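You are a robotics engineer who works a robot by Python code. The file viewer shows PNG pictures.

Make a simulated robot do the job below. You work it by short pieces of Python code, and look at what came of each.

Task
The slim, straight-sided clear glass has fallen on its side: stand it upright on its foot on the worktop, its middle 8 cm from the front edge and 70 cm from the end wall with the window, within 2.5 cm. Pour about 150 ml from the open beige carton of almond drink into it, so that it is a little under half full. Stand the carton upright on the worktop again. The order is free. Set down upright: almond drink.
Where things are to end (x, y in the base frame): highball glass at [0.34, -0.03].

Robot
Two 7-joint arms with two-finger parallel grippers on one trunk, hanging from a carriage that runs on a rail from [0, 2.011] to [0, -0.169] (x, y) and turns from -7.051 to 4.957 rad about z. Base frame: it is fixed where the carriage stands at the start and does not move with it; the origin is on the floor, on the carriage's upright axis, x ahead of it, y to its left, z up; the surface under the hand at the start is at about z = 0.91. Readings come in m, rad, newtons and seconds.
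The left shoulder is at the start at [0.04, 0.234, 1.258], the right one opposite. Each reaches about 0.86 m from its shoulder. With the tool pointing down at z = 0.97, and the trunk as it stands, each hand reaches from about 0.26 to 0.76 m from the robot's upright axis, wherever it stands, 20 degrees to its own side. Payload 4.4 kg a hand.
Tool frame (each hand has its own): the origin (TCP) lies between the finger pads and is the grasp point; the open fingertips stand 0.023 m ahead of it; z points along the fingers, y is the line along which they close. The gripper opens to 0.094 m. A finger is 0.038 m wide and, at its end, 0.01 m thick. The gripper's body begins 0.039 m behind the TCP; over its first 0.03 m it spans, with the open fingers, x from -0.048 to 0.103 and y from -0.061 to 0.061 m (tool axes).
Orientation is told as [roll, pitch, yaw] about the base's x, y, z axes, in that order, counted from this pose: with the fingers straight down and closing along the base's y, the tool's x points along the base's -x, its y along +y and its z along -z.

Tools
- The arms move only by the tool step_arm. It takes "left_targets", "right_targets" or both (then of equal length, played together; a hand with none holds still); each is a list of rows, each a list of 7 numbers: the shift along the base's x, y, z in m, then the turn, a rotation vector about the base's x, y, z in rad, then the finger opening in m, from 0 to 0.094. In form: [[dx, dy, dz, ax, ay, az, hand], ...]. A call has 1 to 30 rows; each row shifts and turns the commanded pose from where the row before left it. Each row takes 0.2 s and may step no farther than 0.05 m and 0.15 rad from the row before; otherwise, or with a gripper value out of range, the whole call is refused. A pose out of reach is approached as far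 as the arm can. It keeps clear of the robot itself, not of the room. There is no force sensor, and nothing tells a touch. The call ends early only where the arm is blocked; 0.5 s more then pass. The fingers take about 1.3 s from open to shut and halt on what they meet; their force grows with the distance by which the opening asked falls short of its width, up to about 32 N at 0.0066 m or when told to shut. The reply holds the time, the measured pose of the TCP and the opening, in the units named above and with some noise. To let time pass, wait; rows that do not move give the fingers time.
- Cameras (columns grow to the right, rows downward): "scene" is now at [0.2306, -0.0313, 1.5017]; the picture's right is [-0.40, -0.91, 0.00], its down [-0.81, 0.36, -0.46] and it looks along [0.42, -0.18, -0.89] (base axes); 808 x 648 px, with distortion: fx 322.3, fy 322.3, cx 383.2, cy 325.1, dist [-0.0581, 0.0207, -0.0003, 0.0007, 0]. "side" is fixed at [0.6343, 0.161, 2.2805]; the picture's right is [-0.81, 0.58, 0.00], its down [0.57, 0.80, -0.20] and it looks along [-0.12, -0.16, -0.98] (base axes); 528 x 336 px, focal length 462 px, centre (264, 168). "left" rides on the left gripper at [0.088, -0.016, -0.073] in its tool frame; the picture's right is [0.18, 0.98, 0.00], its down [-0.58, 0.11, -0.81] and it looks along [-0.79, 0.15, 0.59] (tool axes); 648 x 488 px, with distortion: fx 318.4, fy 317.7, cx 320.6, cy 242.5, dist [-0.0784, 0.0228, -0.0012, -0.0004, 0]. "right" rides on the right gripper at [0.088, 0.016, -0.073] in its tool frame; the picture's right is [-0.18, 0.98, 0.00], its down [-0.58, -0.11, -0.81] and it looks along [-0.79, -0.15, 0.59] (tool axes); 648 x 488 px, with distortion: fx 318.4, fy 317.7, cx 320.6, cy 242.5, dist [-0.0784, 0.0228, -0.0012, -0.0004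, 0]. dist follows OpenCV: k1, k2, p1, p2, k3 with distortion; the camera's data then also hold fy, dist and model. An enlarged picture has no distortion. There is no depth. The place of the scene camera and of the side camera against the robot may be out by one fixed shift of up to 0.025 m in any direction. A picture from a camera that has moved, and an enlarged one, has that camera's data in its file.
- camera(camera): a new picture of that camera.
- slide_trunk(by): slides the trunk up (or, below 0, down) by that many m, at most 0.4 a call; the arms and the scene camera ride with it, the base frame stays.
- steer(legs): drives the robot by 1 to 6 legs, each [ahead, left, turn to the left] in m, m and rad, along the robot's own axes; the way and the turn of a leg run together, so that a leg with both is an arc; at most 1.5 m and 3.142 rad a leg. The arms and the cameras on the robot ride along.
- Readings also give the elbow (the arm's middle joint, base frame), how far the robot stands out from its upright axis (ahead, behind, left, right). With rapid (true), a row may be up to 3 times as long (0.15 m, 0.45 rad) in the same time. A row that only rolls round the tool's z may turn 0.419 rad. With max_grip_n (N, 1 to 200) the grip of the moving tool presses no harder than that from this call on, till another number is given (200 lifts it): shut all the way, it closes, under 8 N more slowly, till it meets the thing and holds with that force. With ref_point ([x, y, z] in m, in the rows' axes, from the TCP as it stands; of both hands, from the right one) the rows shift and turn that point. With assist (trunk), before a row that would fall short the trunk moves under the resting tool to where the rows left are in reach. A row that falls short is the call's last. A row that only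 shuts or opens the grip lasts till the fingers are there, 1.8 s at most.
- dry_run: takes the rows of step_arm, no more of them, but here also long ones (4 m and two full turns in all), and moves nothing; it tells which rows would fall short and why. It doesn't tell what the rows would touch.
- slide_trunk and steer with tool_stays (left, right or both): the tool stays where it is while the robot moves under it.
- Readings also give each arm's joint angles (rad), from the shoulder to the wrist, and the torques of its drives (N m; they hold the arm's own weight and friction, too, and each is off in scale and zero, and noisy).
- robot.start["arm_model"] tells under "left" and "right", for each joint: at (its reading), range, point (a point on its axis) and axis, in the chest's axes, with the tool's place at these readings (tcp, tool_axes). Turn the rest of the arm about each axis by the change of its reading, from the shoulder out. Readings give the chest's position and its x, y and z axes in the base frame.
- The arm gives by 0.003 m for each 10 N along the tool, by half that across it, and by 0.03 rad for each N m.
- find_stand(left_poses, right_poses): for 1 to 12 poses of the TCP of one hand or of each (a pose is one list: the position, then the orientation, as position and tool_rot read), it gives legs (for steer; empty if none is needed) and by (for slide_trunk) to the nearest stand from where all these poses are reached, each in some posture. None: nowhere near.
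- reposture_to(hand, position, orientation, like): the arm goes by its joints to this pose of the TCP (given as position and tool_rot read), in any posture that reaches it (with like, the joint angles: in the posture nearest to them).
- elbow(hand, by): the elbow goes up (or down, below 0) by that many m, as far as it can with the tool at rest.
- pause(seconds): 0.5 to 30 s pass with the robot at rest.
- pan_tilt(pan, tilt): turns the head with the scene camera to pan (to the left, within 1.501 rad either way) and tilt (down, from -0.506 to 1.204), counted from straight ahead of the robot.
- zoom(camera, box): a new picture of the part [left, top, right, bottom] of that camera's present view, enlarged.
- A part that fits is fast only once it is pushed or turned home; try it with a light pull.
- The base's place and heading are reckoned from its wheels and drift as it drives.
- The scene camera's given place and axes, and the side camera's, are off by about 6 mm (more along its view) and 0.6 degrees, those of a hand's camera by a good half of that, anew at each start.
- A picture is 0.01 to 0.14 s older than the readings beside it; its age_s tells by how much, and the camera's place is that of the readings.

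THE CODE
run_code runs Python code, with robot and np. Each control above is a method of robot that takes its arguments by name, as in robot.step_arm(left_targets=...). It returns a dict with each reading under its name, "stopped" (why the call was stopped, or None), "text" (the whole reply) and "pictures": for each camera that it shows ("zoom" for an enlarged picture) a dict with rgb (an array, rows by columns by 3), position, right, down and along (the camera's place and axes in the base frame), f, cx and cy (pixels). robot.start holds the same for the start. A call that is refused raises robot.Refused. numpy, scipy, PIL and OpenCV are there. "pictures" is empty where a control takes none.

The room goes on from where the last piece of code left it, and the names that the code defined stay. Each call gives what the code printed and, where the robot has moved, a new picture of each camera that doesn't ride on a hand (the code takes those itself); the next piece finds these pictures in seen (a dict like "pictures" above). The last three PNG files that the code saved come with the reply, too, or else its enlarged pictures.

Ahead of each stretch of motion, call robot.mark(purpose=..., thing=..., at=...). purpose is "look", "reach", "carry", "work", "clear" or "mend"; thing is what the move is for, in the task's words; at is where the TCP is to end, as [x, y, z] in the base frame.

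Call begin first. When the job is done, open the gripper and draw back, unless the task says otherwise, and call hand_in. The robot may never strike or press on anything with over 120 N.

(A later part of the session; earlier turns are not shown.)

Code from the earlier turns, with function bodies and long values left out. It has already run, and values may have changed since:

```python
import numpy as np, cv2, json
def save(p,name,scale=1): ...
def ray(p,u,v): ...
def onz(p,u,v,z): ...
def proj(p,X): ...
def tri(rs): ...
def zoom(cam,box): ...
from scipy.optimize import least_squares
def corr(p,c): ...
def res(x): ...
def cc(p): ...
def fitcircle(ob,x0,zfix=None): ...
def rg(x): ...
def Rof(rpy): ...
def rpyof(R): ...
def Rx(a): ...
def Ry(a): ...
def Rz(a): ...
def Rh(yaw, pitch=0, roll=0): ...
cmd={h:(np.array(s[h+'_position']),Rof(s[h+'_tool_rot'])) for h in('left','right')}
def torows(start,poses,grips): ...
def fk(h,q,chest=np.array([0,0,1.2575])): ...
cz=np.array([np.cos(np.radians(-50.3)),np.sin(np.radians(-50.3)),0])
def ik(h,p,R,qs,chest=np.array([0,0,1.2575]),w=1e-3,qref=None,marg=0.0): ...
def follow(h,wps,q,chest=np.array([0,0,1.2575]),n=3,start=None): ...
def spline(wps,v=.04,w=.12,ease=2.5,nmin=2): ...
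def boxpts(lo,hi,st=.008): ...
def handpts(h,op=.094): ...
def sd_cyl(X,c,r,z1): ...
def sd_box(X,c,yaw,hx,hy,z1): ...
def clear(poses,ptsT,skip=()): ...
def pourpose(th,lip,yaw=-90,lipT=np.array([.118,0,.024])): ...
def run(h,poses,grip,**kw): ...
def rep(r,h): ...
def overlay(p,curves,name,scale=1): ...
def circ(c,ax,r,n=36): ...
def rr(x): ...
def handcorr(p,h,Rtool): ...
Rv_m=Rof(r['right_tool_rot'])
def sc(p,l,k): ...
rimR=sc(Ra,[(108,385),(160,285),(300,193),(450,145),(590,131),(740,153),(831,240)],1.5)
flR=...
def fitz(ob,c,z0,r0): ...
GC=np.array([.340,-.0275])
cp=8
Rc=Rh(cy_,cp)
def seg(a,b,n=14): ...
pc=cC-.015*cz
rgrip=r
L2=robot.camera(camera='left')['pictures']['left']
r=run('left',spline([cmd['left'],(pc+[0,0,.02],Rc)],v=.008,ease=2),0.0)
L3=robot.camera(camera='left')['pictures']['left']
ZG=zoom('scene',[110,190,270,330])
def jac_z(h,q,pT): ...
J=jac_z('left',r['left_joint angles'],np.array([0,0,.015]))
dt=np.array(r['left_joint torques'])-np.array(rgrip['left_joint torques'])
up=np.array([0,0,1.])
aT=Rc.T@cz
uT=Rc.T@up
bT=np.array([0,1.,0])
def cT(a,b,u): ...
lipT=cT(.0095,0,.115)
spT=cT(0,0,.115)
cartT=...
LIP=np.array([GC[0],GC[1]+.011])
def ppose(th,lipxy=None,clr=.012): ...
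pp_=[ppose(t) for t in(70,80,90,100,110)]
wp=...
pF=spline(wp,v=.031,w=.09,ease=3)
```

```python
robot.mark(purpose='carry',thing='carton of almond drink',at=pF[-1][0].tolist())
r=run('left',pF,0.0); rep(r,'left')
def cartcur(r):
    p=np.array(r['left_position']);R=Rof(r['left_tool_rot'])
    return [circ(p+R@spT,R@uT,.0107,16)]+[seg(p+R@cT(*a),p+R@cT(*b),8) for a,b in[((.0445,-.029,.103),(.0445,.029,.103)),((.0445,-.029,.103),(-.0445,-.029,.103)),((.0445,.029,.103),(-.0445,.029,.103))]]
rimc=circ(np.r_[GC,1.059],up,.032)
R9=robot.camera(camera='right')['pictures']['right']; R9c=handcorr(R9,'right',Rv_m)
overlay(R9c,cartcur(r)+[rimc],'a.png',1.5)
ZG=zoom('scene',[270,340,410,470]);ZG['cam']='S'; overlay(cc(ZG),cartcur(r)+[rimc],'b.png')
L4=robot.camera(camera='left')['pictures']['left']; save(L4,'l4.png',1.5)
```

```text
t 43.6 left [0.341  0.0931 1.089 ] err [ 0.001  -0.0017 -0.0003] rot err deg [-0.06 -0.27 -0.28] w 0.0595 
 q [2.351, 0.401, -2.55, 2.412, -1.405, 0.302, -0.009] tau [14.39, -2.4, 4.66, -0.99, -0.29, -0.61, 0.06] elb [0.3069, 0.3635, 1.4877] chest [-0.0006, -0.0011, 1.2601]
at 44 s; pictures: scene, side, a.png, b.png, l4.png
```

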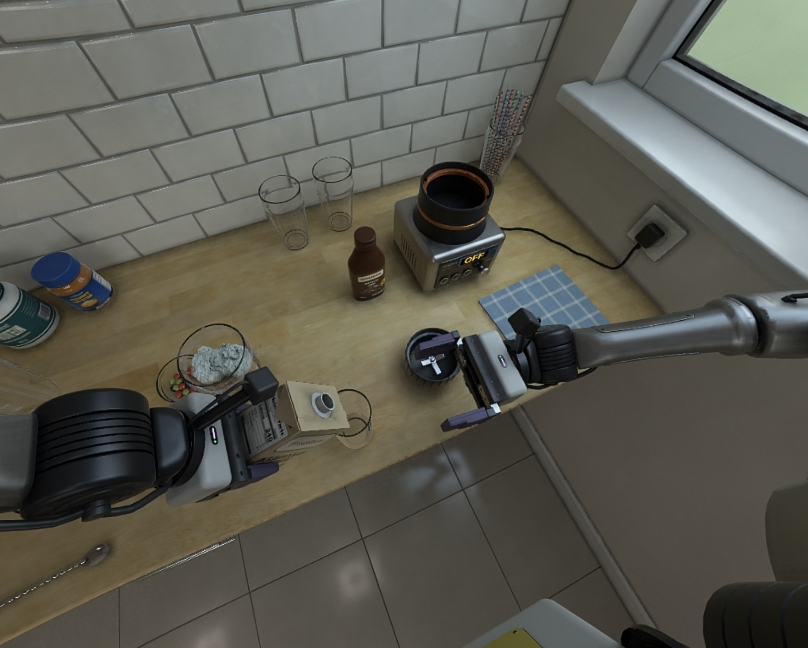

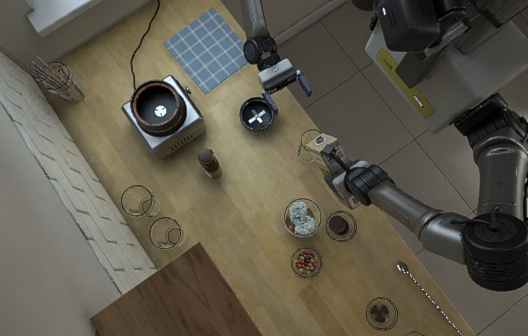

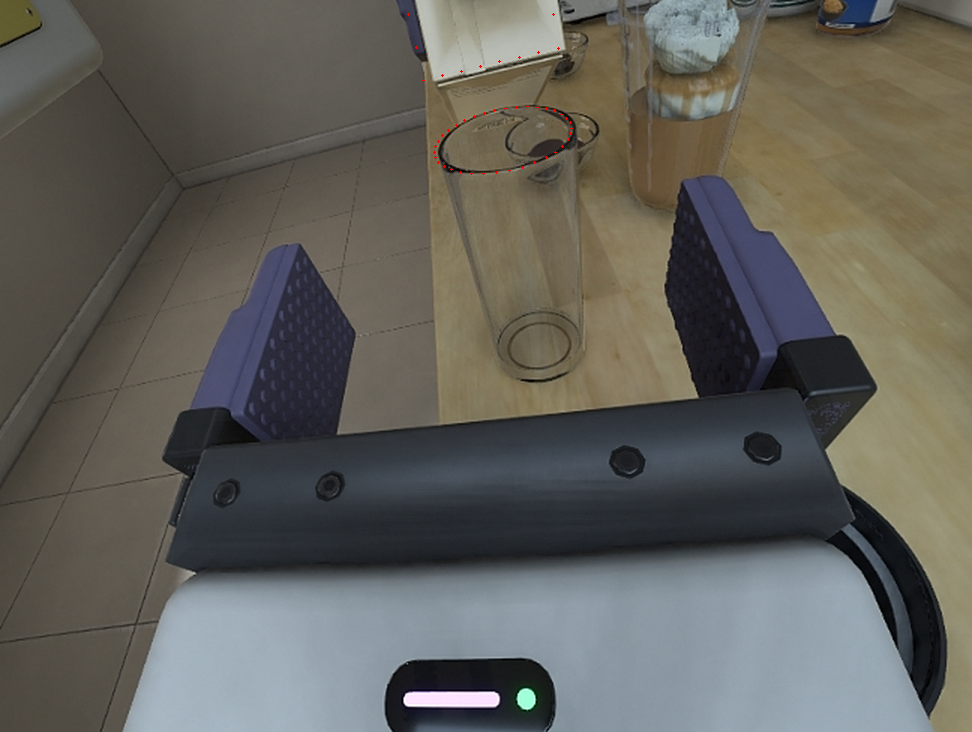

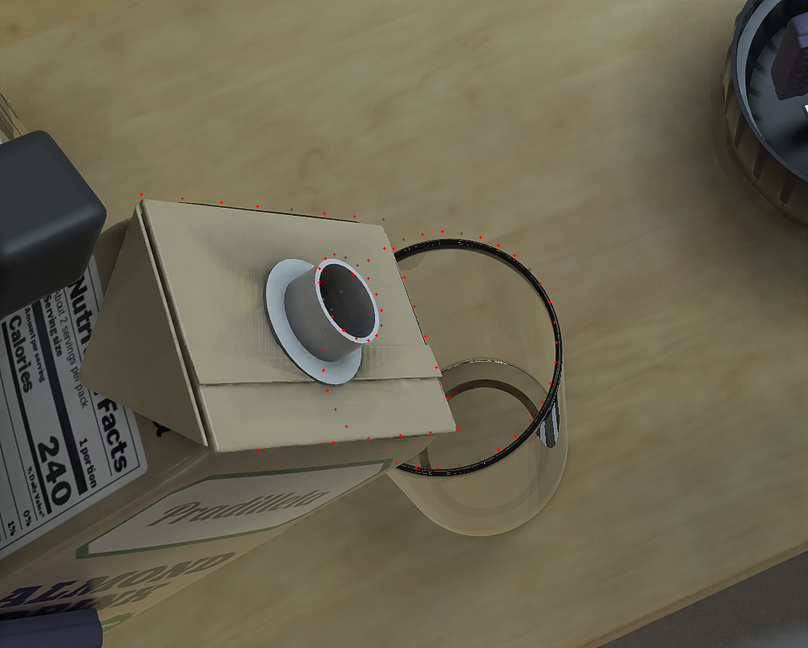

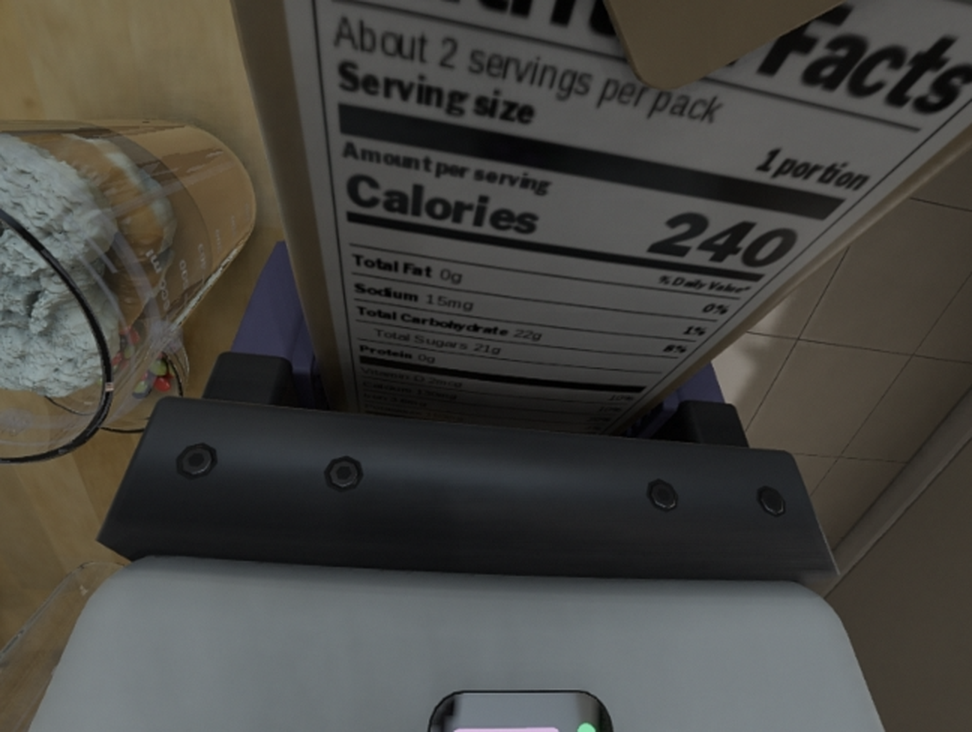

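```python
import time
BOX=[290,135,440,252]
def look():
    o=robot.zoom(camera='right',box=BOX); p=o['pictures']['zoom']; p['t']=o.get('time_s'); return p
t0=time.time(); REF=look(); print(time.time()-t0, REF['t'], REF['rgb'].shape); REF2=look()
REFc=handcorr(REF,'right',Rv_m)
# glass axis as this camera sees it
gR=fitcircle(rimR,[.34,-.03,1.059,.032],1.059)[0][:2]; 
flc=fitcircle(flR,[.34,-.03,.92,.028],.9203); print(gR,flc)
ZF=.9203
def axis_at(z): return flc[0][:2]+(gR-flc[0][:2])*(z-ZF)/(1.059-ZF)
def rin(z): return .028+.002*(z-ZF)/(1.059-ZF)
def vol(z): 
    h=max(z-ZF,0); a,b=rin(ZF),rin(ZF+h); return np.pi*h*(a*a+a*b+b*b)/3*1e6
vd=GC-np.array(REFc['position'])[:2]; va=np.arctan2(vd[1],vd[0])
ZSs=np.arange(.905,1.0,.0005); angs=np.radians(np.r_[-50:-19:2,20:51:2])
GRID=np.array([proj(REFc,np.c_[axis_at(z)[0]+rin(z)*np.cos(va+angs),axis_at(z)[1]+rin(z)*np.sin(va+angs),np.full(len(angs),z)]) for z in ZSs]).astype('float32')
def samp(p): return cv2.remap(cv2.GaussianBlur(np.asarray(p['rgb']).astype('float32'),(0,0),1.0),GRID[...,0],GRID[...,1],cv2.INTER_LINEAR,borderMode=cv2.BORDER_REPLICATE)
def gain(p):
    a=np.asarray(p['rgb']).astype('float32'); return a[250:450,10:70].mean((0,1))/2+a[250:450,520:600].mean((0,1))/2
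G0=gain(REF); A0=samp(REF)
def prof(p): return np.median(np.abs(samp(p)*G0/gain(p)-A0).sum(2),axis=1)
print(prof(REF2)[::10].round(1)); print([(round(z,3),round(vol(z))) for z in(.93,.95,.97,.975,.98,.985,.99,1.059)])
overlay(REFc,[circ(np.r_[axis_at(z),z],up,rin(z)) for z in(ZF,.98)],'a.png',1.5)
```

```text
1.6723823547363281 None (488, 648, 3)
[ 0.3422 -0.0273] (array([ 0.3428, -0.0283,  0.9277,  0.0283]), np.float64(0.0007029628347386511))
[1.6 1.2 1.  1.  1.1 1.1 1.1 1.  1.  1.1 1.  1.1 1.1 1.3 0.8 1.  1.  1.1
 1.1]
[(0.93, 24), (0.95, 74), (0.97, 126), (0.975, 139), (0.98, 152), (0.985, 165), (0.99, 178), (1.059, 367)]
at 44 s; pictures: a.png
```

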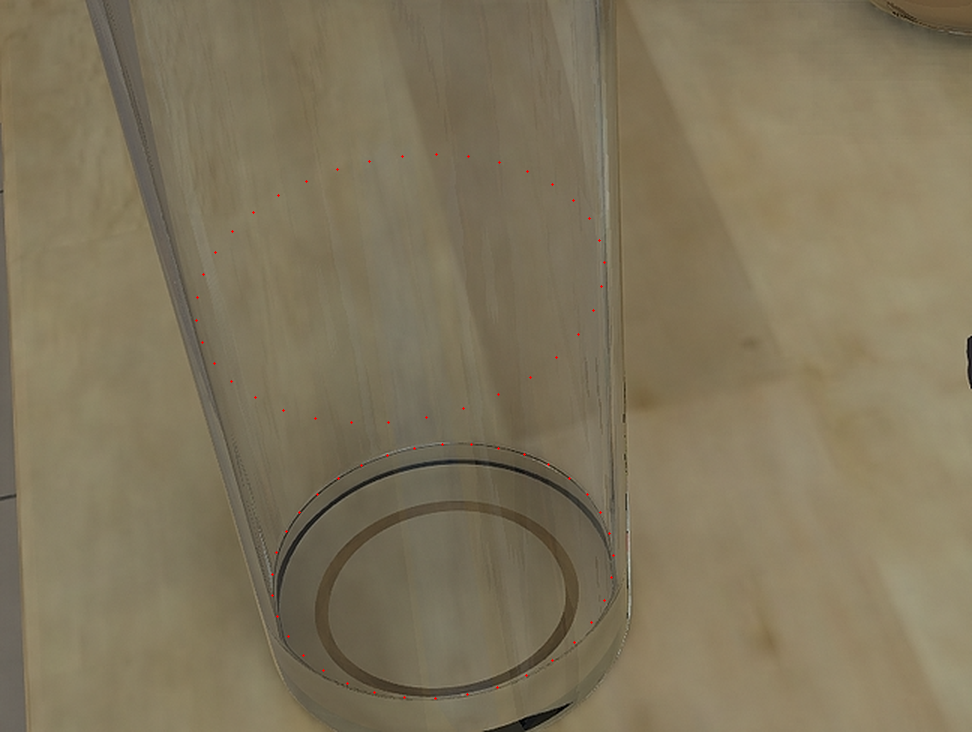

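```python
def level(p):
    D=prof(p); base=np.median(D[8:28])
    if base<14: return ZF,0.,base
    T=max(9,.45*base); k=int(np.argmax(np.cumsum(D-T))); z=ZSs[k]+.00025
    return z,vol(z),base
TH=[60.]; log=[]; frames=[]
def tilt(to,step=2.):
    n=max(1,int(np.ceil(abs(to-TH[0])/step-1e-6))); ths=np.linspace(TH[0],to,n+1)[1:]
    r=run('left',[ppose(t) for t in ths],0.0); TH[0]=to; return r
def check(r=None):
    p=look(); z,v,b=level(p); frames.append(p); log.append((r['time_s'] if r else None,TH[0],round(z,4),round(v),round(float(b),1))); return v,b
robot.mark(purpose='work',thing='almond drink into the highball glass',at=ppose(90)[0].tolist())
r=tilt(76,2.7); v,b=check(r)
while b<14 and TH[0]<98 and not r['stopped']:
    r=tilt(TH[0]+2,1.); v,b=check(r)
Rw=robot.camera(camera='right')['pictures']['right']
v,b=check()
if v>50: r=tilt(TH[0]-8,4); check(r)
for l in log: print(l)
rep(r,'left'); save(frames[-1],'a.png',1.5); save(Rw,'b.png',1.5)
```

```text
(45.1, 76, 0.9203, 0, 1.7)
(46.0, 78, 0.9203, 0, 1.9)
(46.8, 80, 0.9203, 0, 1.6)
(48.2, 82, 0.9203, 0, 1.7)
(49.8, 84, 0.9203, 0, 1.3)
(51.4, 86, 0.9203, 0, 2.0)
(52.7, 88, 0.9203, 0, 1.4)
(54.1, 90, 0.9203, 0, 3.5)
(55.5, 92, np.float64(0.9252), 12, 145.8)
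(None, 92, np.float64(0.9272), 17, 125.0)
t 55.5 left [0.3386 0.096  1.1336] err [-0.0014 -0.0016  0.0002] rot err deg [0.08 0.06 0.02] w 0.0595 
 q [2.306, 0.321, -2.217, 2.306, -1.183, 1.061, 0.038] tau [15.03, -0.03, 6.04, -2.74, -0.13, 0.23, -0.01] elb [0.3217, 0.3306, 1.4916] chest [-0.001, 0.0012, 1.2604]
at 57 s; pictures: scene, side, a.png, b.png
```

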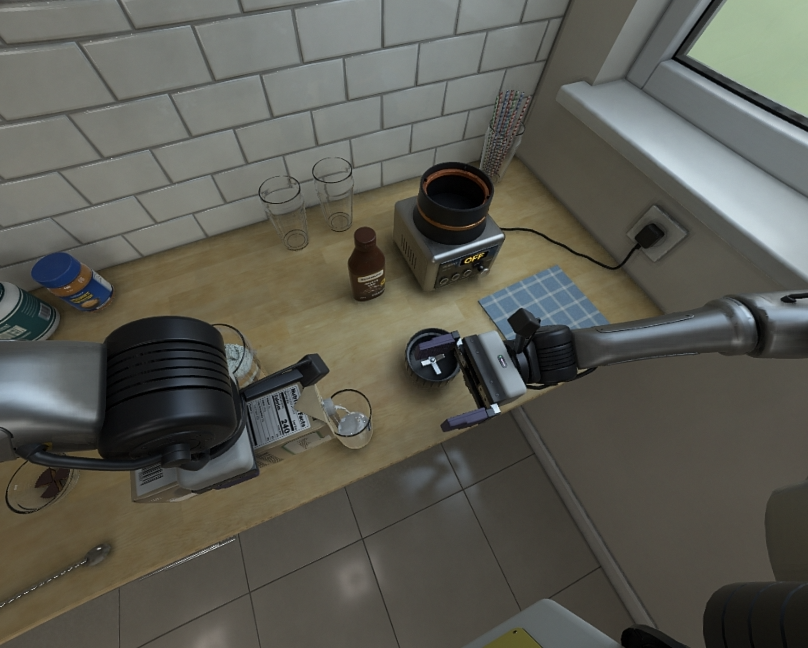

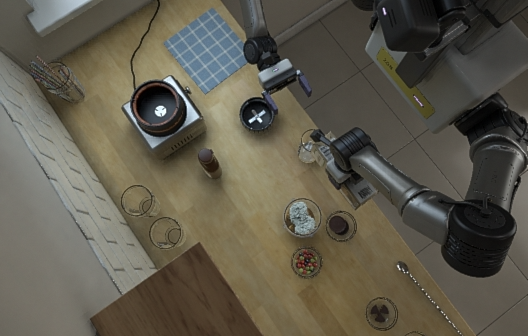

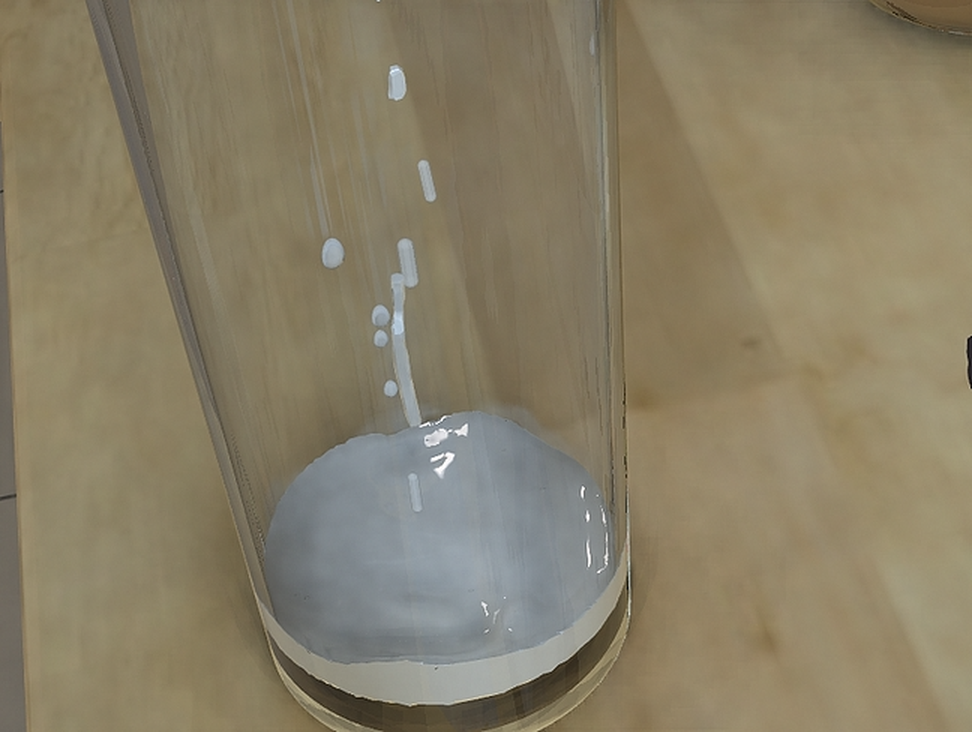

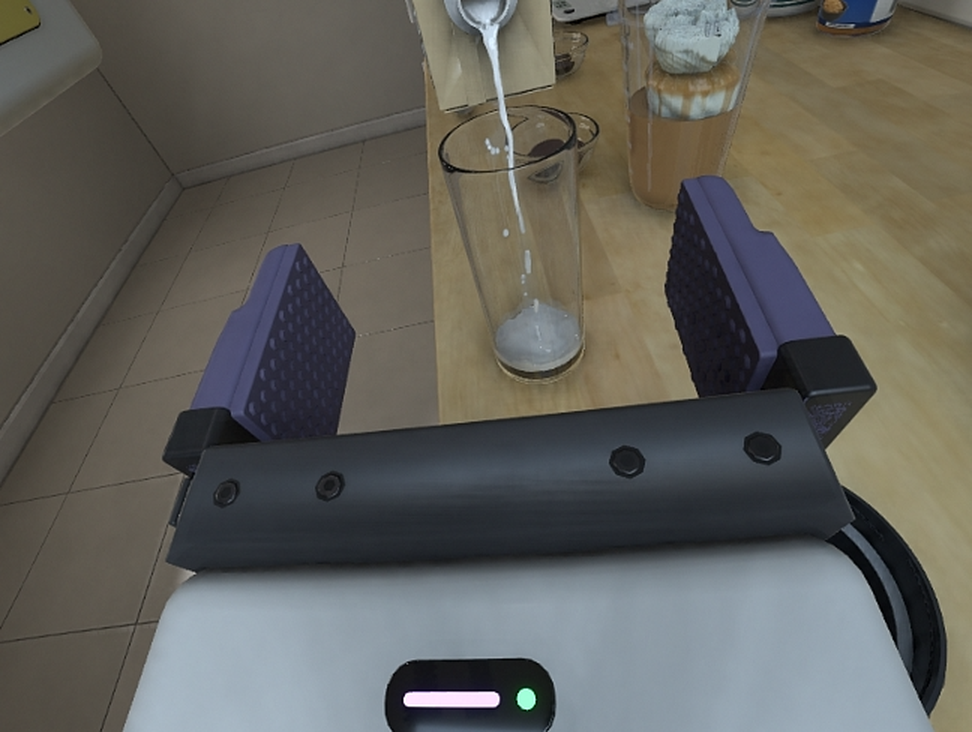

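```python
log.clear()
v,b=check(); vs=[v]
for i in range(45):
    dv=(vs[-1]-vs[-3])/2 if len(vs)>2 else 5
    if vs[-1]>=128: break
    inc=1.0 if dv<10 else (0.5 if dv<15 else 0.0)
    if vs[-1]>110: inc=0.5 if dv<7 else 0.0
    if TH[0]+inc>108: break
    if inc>0: r=tilt(TH[0]+inc,1.)
    else: r=robot.pause(seconds=.5)
    if r['stopped']: break
    v,b=check(r); vs.append(v)
    if i==3: ZP=zoom('scene',[290,360,400,460])
ws=[vs[-1]]; d=max(dv,2)*.4
for i in range(30):
    if ws[-1]+2.2*d>=150 or r['stopped']: break
    if len(ws)>3 and ws[-1]-ws[-4]<2.5: r=tilt(TH[0]+.5,1.)
    v,b=check(); ws.append(v)
    if len(ws)>2: d=max(.5,(ws[-1]-ws[-3])/2)
thmax=TH[0]
ths=[thmax-5,thmax-11,thmax-16,thmax-19,thmax-20]
r=run('left',[ppose(t) for t in ths],0.0); TH[0]=ths[-1]
check(r); check()
for l in log: print(l)
rep(r,'left'); overlay(handcorr(frames[-1],'right',Rv_m),[circ(np.r_[axis_at(z),z],up,rin(z)) for z in(.9793,)],'a.png',1.5)
Rw=robot.camera(camera='right')['pictures']['right']; save(Rw,'b.png',1.5); save(ZP,'c.png')
```

```text
(None, 92, np.float64(0.9322), 30, 150.6)
(61.6, 93.0, np.float64(0.9377), 43, 143.3)
(63.0, 94.0, np.float64(0.9412), 52, 127.3)
(64.1, 94.5, np.float64(0.9427), 56, 138.1)
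(65.5, 95.5, np.float64(0.9462), 65, 141.2)
(67.2, 96.5, np.float64(0.9557), 89, 120.0)
(68.4, 96.5, np.float64(0.9602), 100, 124.0)
(69.7, 96.5, np.float64(0.9637), 109, 142.9)
(70.9, 97.0, np.float64(0.9657), 115, 154.4)
(72.2, 97.0, np.float64(0.9692), 124, 173.3)
(73.4, 97.0, np.float64(0.9702), 126, 183.3)
(74.6, 97.5, np.float64(0.9727), 133, 184.1)
(None, 97.5, np.float64(0.9732), 134, 183.2)
(None, 97.5, np.float64(0.9742), 137, 183.8)
(None, 97.5, np.float64(0.9762), 142, 182.7)
(78.2, 77.5, np.float64(0.9662), 116, 154.5)
(None, 77.5, np.float64(0.9662), 116, 153.8)
t 78.2 left [0.3412 0.1012 1.1101] err [0.0012 0.0004 0.0006] rot err deg [ 0.26 -0.   -0.22] w 0.0595 
 q [2.243, 0.468, -2.251, 2.372, -1.34, 0.866, 0.047] tau [14.5, -2.73, 6.27, -0.8, -0.15, -0.14, 0.06] elb [0.3244, 0.3829, 1.4566] chest [-0.0001, 0.0001, 1.2594]
at 78 s; pictures: scene, side, a.png, b.png, c.png
```

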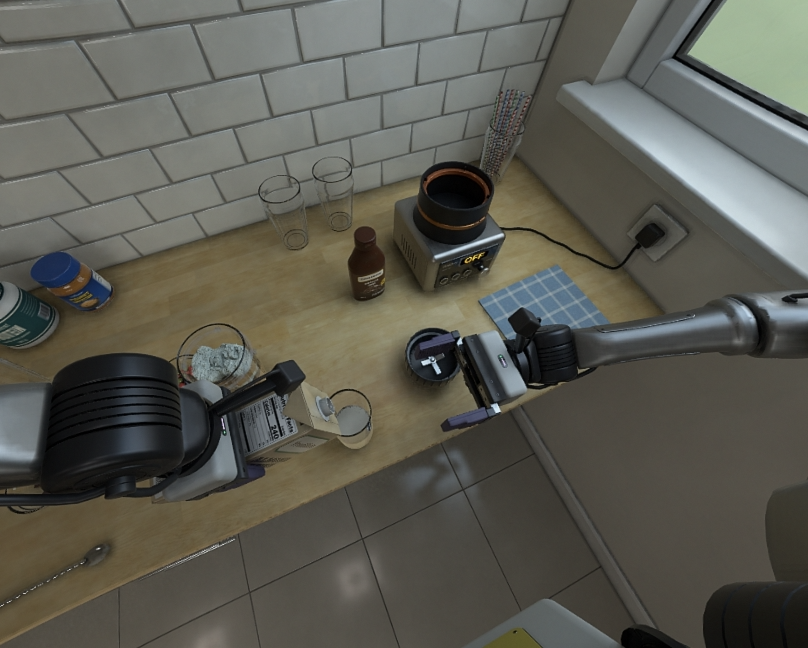

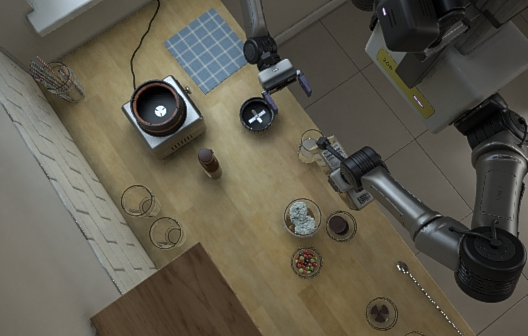

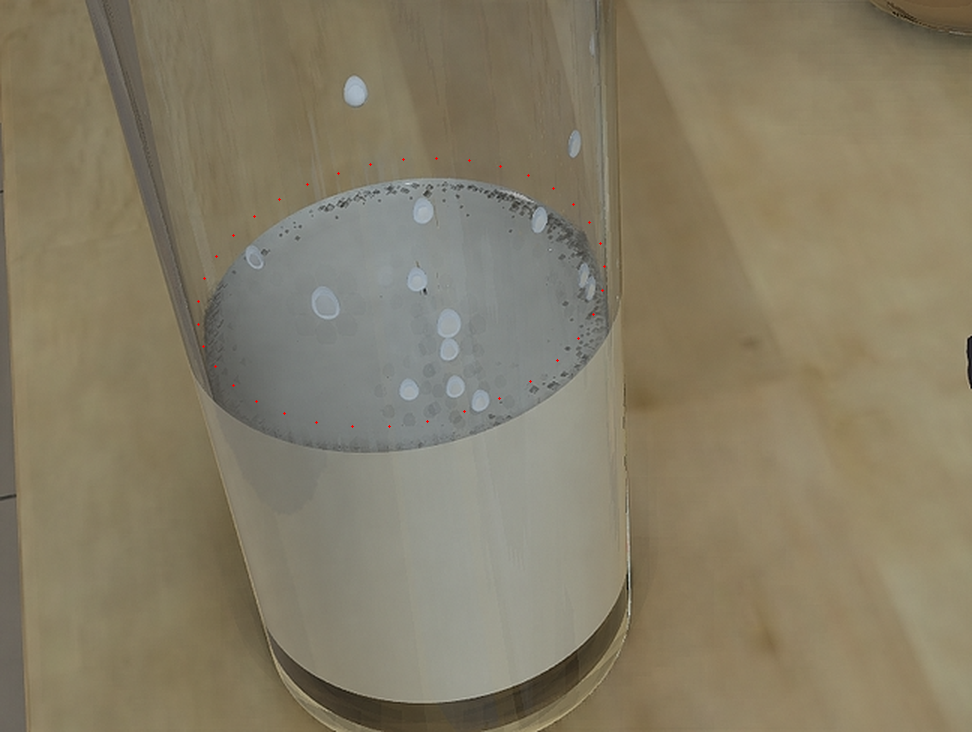

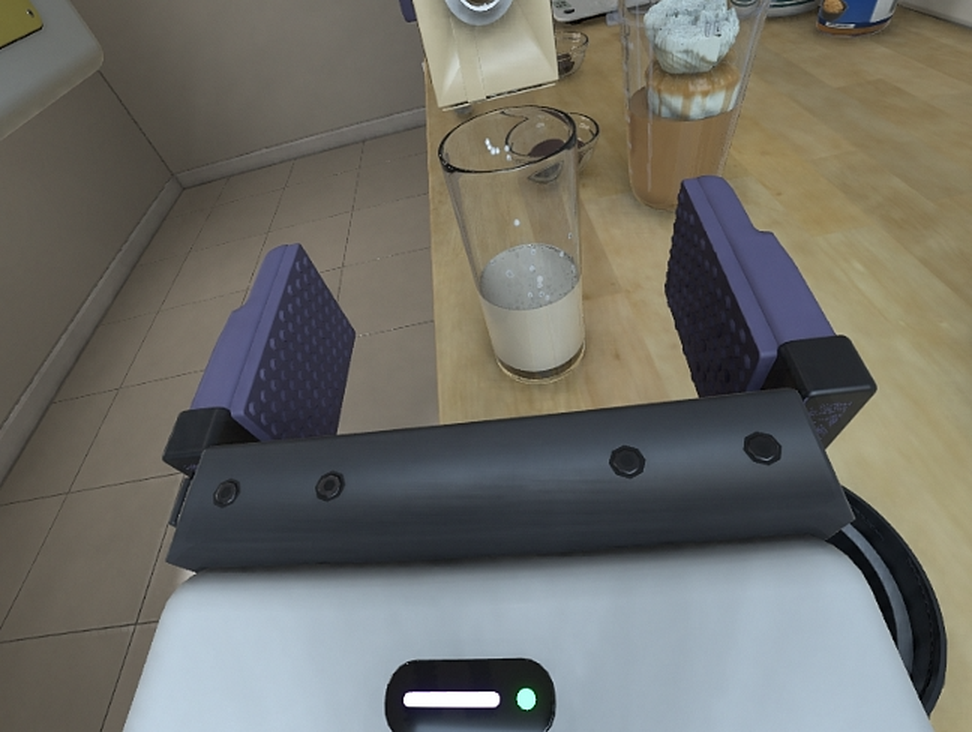

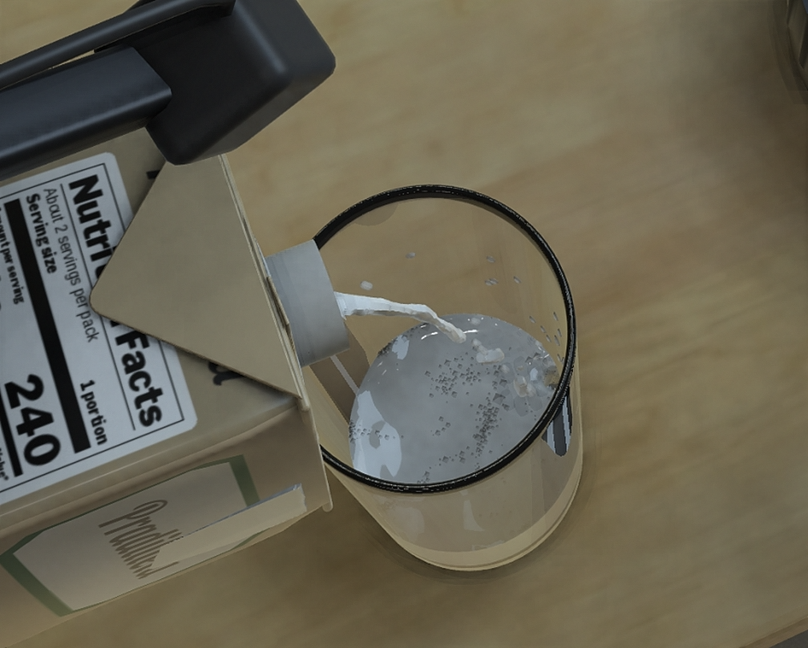

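```python
F=handcorr(look(),'right',Rv_m)
far=sc(F,[(430,178),(350,190),(280,223),(225,275),(204,335),(500,187),(560,217),(598,267)],1.5)
near=sc(F,[(370,452),(300,446),(240,420),(450,442),(520,414),(580,367)],1.5)
nfl=sc(F,[(430,703),(350,694),(290,660),(520,683),(590,637)],1.5)
for nm,ob in(('far',far),('near',near),('nearfloor',nfl),('both',far+near)):
    o=least_squares(lambda x:[np.linalg.norm(onz(p,u,v,x[0])[:2]-axis_at(x[0]))-rin(x[0]) for p,u,v in ob],[.96 if nm!='nearfloor' else .92]); print(nm,o.x,vol(o.x[0]),np.abs(o.fun).max())
o=least_squares(lambda x:[np.linalg.norm(onz(p,u,v,x[0])[:2]-axis_at(x[0]))-x[1] for p,u,v in far+near],[.97,.029]);print(o.x,vol(o.x[0]))
ZQ=zoom('scene',[290,360,400,460]);ZQ['cam']='S'
overlay(cc(ZQ),[circ([.3380,-.0279,z],up,rin(z)) for z in(o.x[0],)],'c.png')
save(frames[-3],'a.png',1.5)
ZW=zoom('right',[230,0,470,290]);save(ZW,'b.png',1.7)
```

```text
far [0.9755] 139.85454965263787 0.0005063873825467309
near [0.9743] 136.75850864507348 0.0010043331981953278
nearfloor [0.9183] 0.0 0.0016859008335137135
both [0.9751] 138.75149130073515 0.0014055948766977487
[0.975  0.0293] 138.5289169774686
at 78 s; pictures: c.png, a.png, b.png
```

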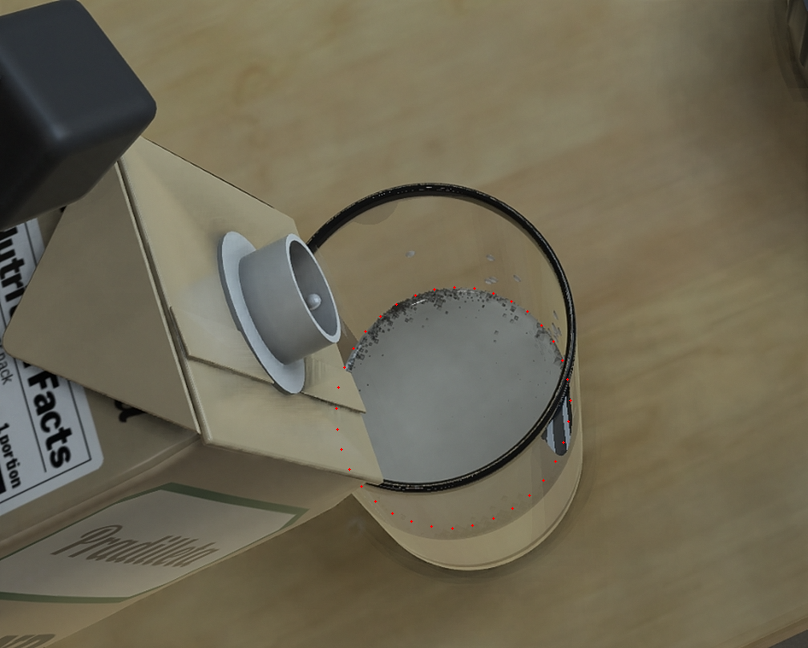

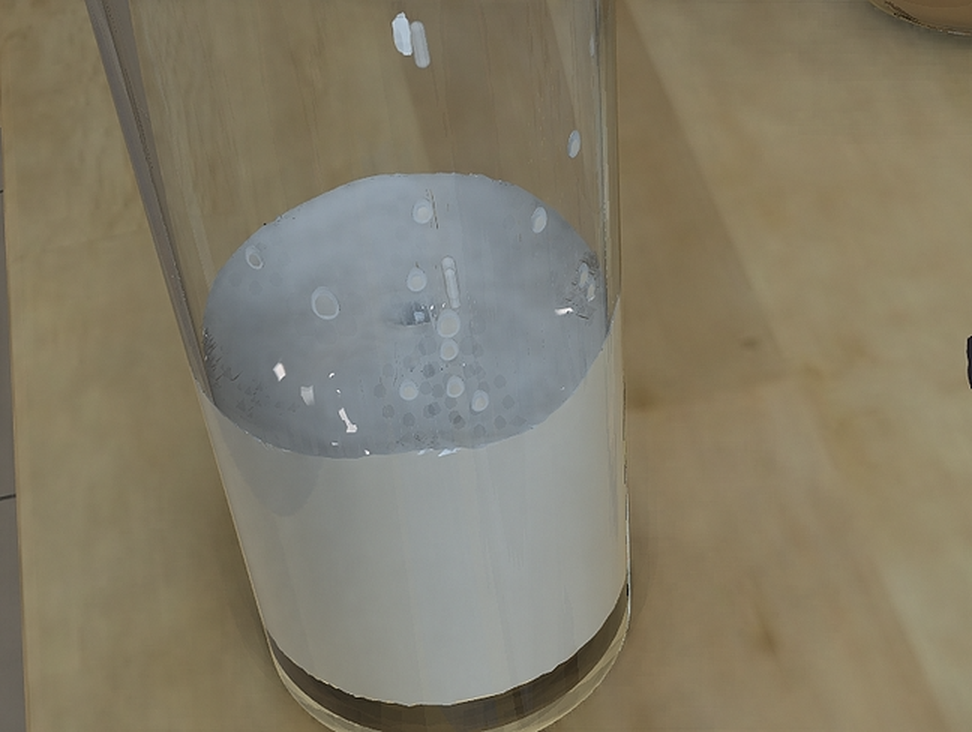

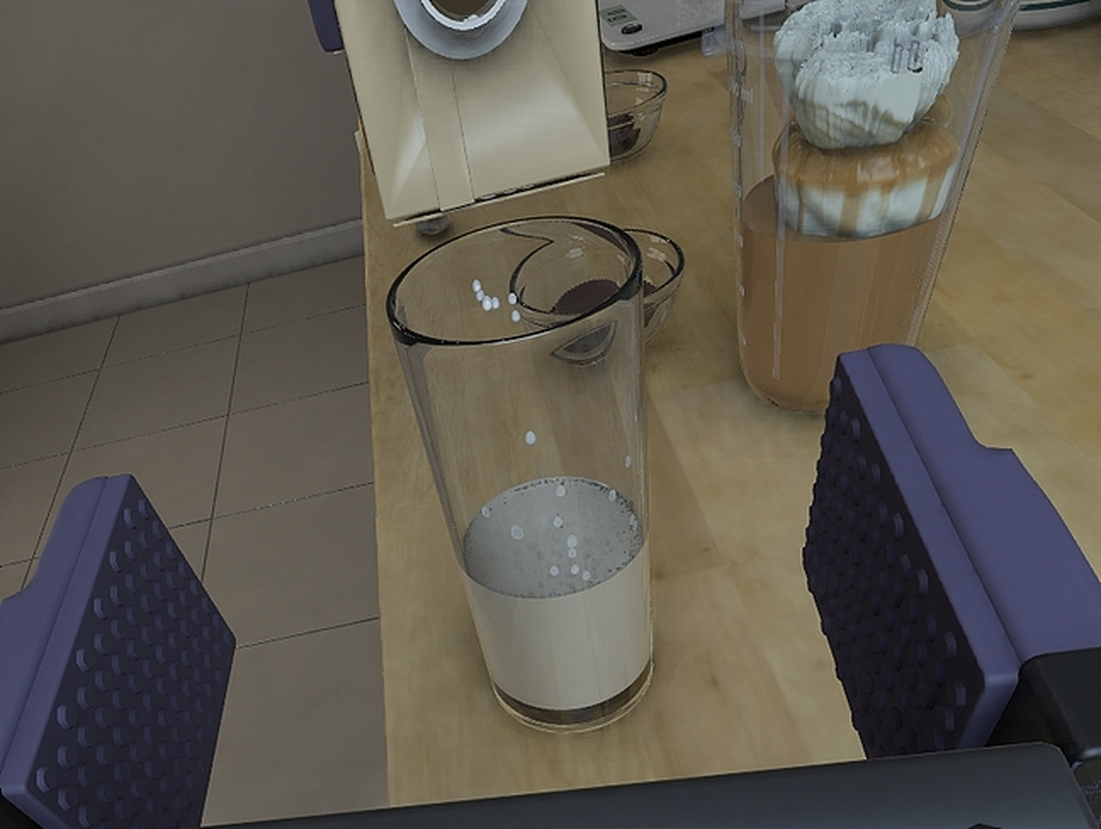

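```python
angs2=np.radians(np.r_[-60:61:4])
ZS2=np.arange(.94,1.0,.00025)
GR2=np.array([proj(REFc,np.c_[axis_at(z)[0]+rin(z)*np.cos(va+angs2),axis_at(z)[1]+rin(z)*np.sin(va+angs2),np.full(len(angs2),z)]) for z in ZS2]).astype('float32')
def level2(p):
    a=cv2.remap(cv2.GaussianBlur(np.asarray(p['rgb']).astype('float32'),(0,0),1.0),GR2[...,0],GR2[...,1],cv2.INTER_LINEAR,borderMode=cv2.BORDER_REPLICATE)*G0/gain(p)
    q=a[...,2]/a[...,0]; k=np.argmax(np.cumsum(np.where(q>.84,1,-1),axis=0),axis=0); zs=np.sort(ZS2[k])[4:-4]
    return zs.mean(),vol(zs.mean()),zs.std()
for f_,l in zip(frames[-len(log):],log): print(l[:2],np.round(level2(f_),4))
```

```text
(None, 92) [ 0.94   49.0152  0.    ]
(61.6, 93.0) [ 0.94   49.0971  0.0001]
(63.0, 94.0) [ 0.9434 57.5257  0.0018]
(64.1, 94.5) [ 0.9462 64.6631  0.0024]
(65.5, 95.5) [ 0.9492 72.1794  0.0008]
(67.2, 96.5) [ 0.9565 90.9168  0.0005]
(68.4, 96.5) [  0.9608 101.8859   0.0003]
(69.7, 96.5) [  0.9648 112.118    0.0007]
(70.9, 97.0) [  0.9675 118.9904   0.0017]
(72.2, 97.0) [  0.9707 127.2897   0.0009]
(73.4, 97.0) [  0.9724 131.6893   0.0005]
(74.6, 97.5) [  0.9741 136.1812   0.0004]
(None, 97.5) [  0.9745 137.369    0.0004]
(None, 97.5) [  0.9757 140.3693   0.0007]
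(None, 97.5) [  0.9769 143.5432   0.0002]
(78.2, 77.5) [  0.9759 140.7942   0.0002]
(None, 77.5) [  0.9758 140.7659   0.0002]
at 78 s; pictures: none, as the robot has not moved
```

```python
log2=[]
def check2():
    p=look(); z,v,sd=level2(p); frames.append(p); log2.append((TH[0],round(z,4),round(v,1),round(sd,4))); return v
robot.mark(purpose='work',thing='almond drink into the highball glass',at=ppose(97.5)[0].tolist())
ths=[79,82,85.5,89,92,94,95.5,96.5,97.2,97.5]
r=run('left',[ppose(t) for t in ths],0.0); TH[0]=ths[-1]
ws=[check2()]
for i in range(25):
    if ws[-1]>=151 or r['stopped']: break
    if len(ws)>3 and len(ws)%2==0 and ws[-1]-ws[-4]<2 and TH[0]<100: r=tilt(TH[0]+.5,1.)
    ws.append(check2())
thmax=TH[0]
ths=[thmax-5,thmax-11,thmax-16,thmax-19,thmax-20]
r=run('left',[ppose(t) for t in ths],0.0); TH[0]=ths[-1]
check2();check2()
for l in log2: print(l)
rep(r,'left'); overlay(handcorr(frames[-1],'right',Rv_m),[circ(np.r_[axis_at(z),z],up,rin(z)) for z in(.9793,)],'a.png',1.5)
ZW=zoom('right',[230,0,470,290]);save(ZW,'b.png',1.7)
```

```text
(97.5, np.float64(0.9781), np.float64(146.6), np.float64(0.0001))
(97.5, np.float64(0.9791), np.float64(149.1), np.float64(0.0001))
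(97.5, np.float64(0.9806), np.float64(153.1), np.float64(0.0001))
(77.5, np.float64(0.9805), np.float64(152.8), np.float64(0.0001))
(77.5, np.float64(0.9805), np.float64(152.9), np.float64(0.0001))
t 83.6 left [0.3396 0.101  1.1089] err [-0.0004  0.0002 -0.0006] rot err deg [-0.03  0.   -0.16] w 0.0595 
 q [2.225, 0.478, -2.239, 2.375, -1.36, 0.874, 0.061] tau [14.61, -2.76, 6.43, -1.39, -0.26, -0.14, 0.07] elb [0.3242, 0.3836, 1.4502] chest [-0.0001, 0.0004, 1.2602]
at 84 s; pictures: scene, side, a.png, b.png
```

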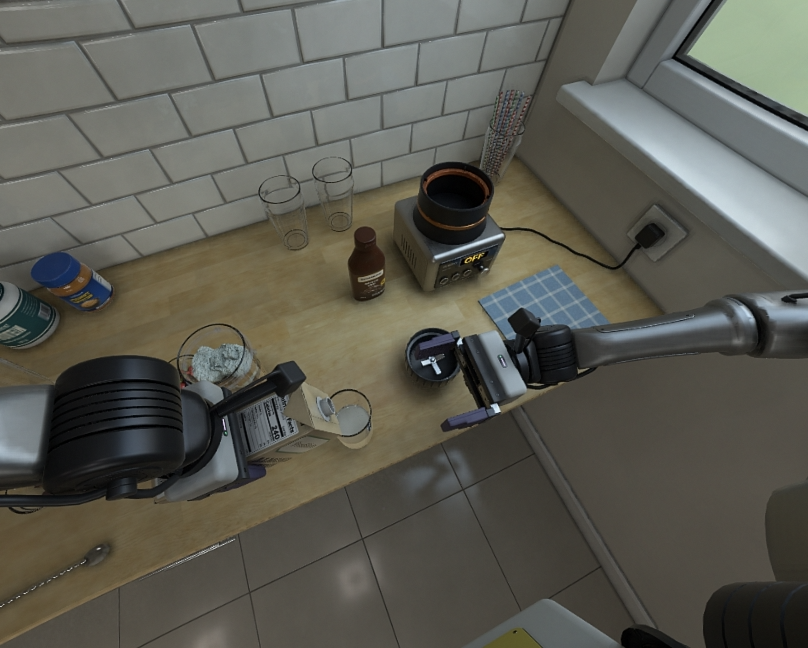

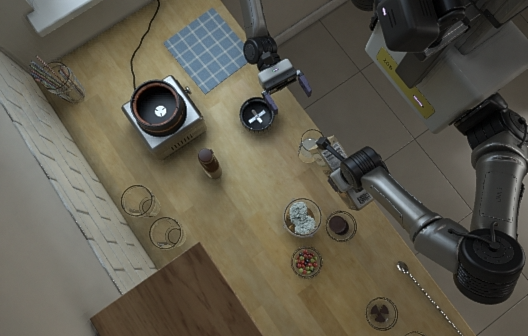

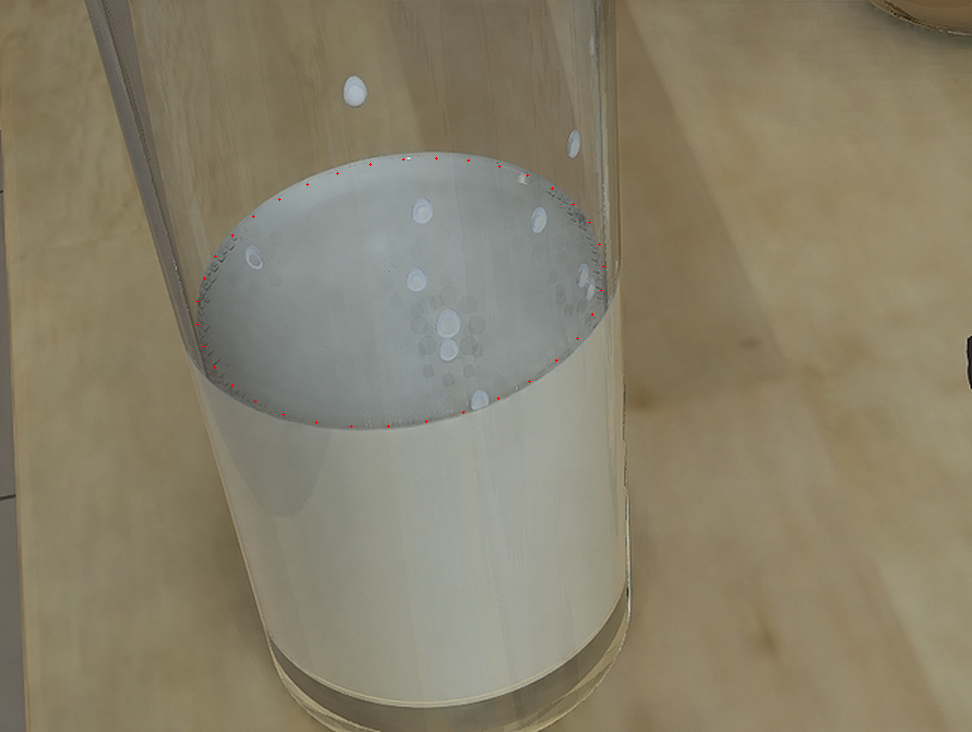

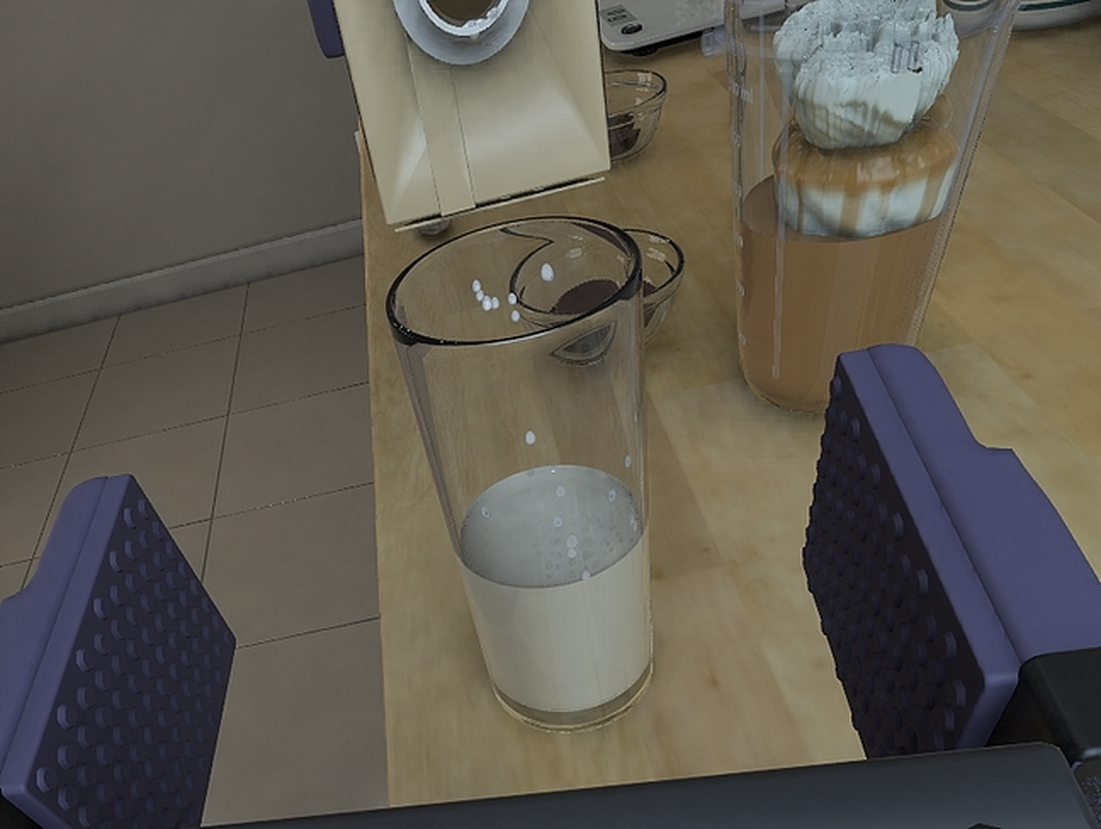

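```python
L5=robot.camera(camera='left')['pictures']['left']
def gray(p): return cv2.cvtColor(np.asarray(p['rgb']).astype('uint8'),cv2.COLOR_RGB2GRAY).astype('float32')[20:230,230:500]
sh=cv2.phaseCorrelate(gray(L2),gray(L5)); print('shift in grip px',sh); assert np.hypot(*sh[0])<4
pback=pc+[0.001,-0.0003,0]
wp=[cmd['left'],ppose(60,clr=.017),([.342,.103,1.135],Rh(-90,cp+38)),([.385,.11,1.195],Rh(-87,cp+14)),([.50,.12,1.205],Rh(-75,cp+2)),([.615,.135,1.185],Rh(-60,cp)),([.68,.139,1.10],Rh(-51.5,cp)),(pback+[0,0,.014],Rc)]
pG=spline(wp,v=.032,w=.10,ease=3)
print(len(pG),clear(pG,handpts('left',.06),skip=('carton',)),clear(pG,cartT,skip=('carton',)))
t=robot.dry_run(left_targets=torows(cmd['left'],pG[1::2]+[pG[-1],(pback,Rc)],0))['text']; print(t); assert 'every row' in t and len(pG)<=30
robot.mark(purpose='carry',thing='carton of almond drink',at=pback.tolist())
r=run('left',pG,0.0); rep(r,'left')
L6=robot.camera(camera='left')['pictures']['left']; print(cv2.phaseCorrelate(gray(L2),gray(L6))); save(L6,'l6.png',1.2)
ZG=zoom('scene',[110,190,270,330]); save(ZG,'zg.png')
```

```text
shift in grip px ((0.3938250181664671, -1.2397932161710656), 0.9244008980006675)
28 {'cup': (0.042, 22), 'bowl': (0.03, 27)} {'table': (0.014, 27), 'cup': (0.03, 13), 'cookie': (0.05, 4), 'glass': (0.007, 2)}
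every row is in reach
t 90.1 left [0.694  0.1387 1.0113] err [ 0.0001 -0.0005  0.0003] rot err deg [ 0.04 -0.04  0.24] w 0.0595 
 q [0.956, 0.609, -1.157, 1.306, -0.668, 0.258, -1.417] tau [21.47, 1.37, 9.26, 6.07, 0.14, -0.4, 0.09] elb [0.312, 0.426, 1.0794] chest [-0.0004, 0.0005, 1.2562]
((0.41503345460421315, -1.5783941730056483), 0.9006619380825341)
at 90 s; pictures: scene, side, l6.png, zg.png
```

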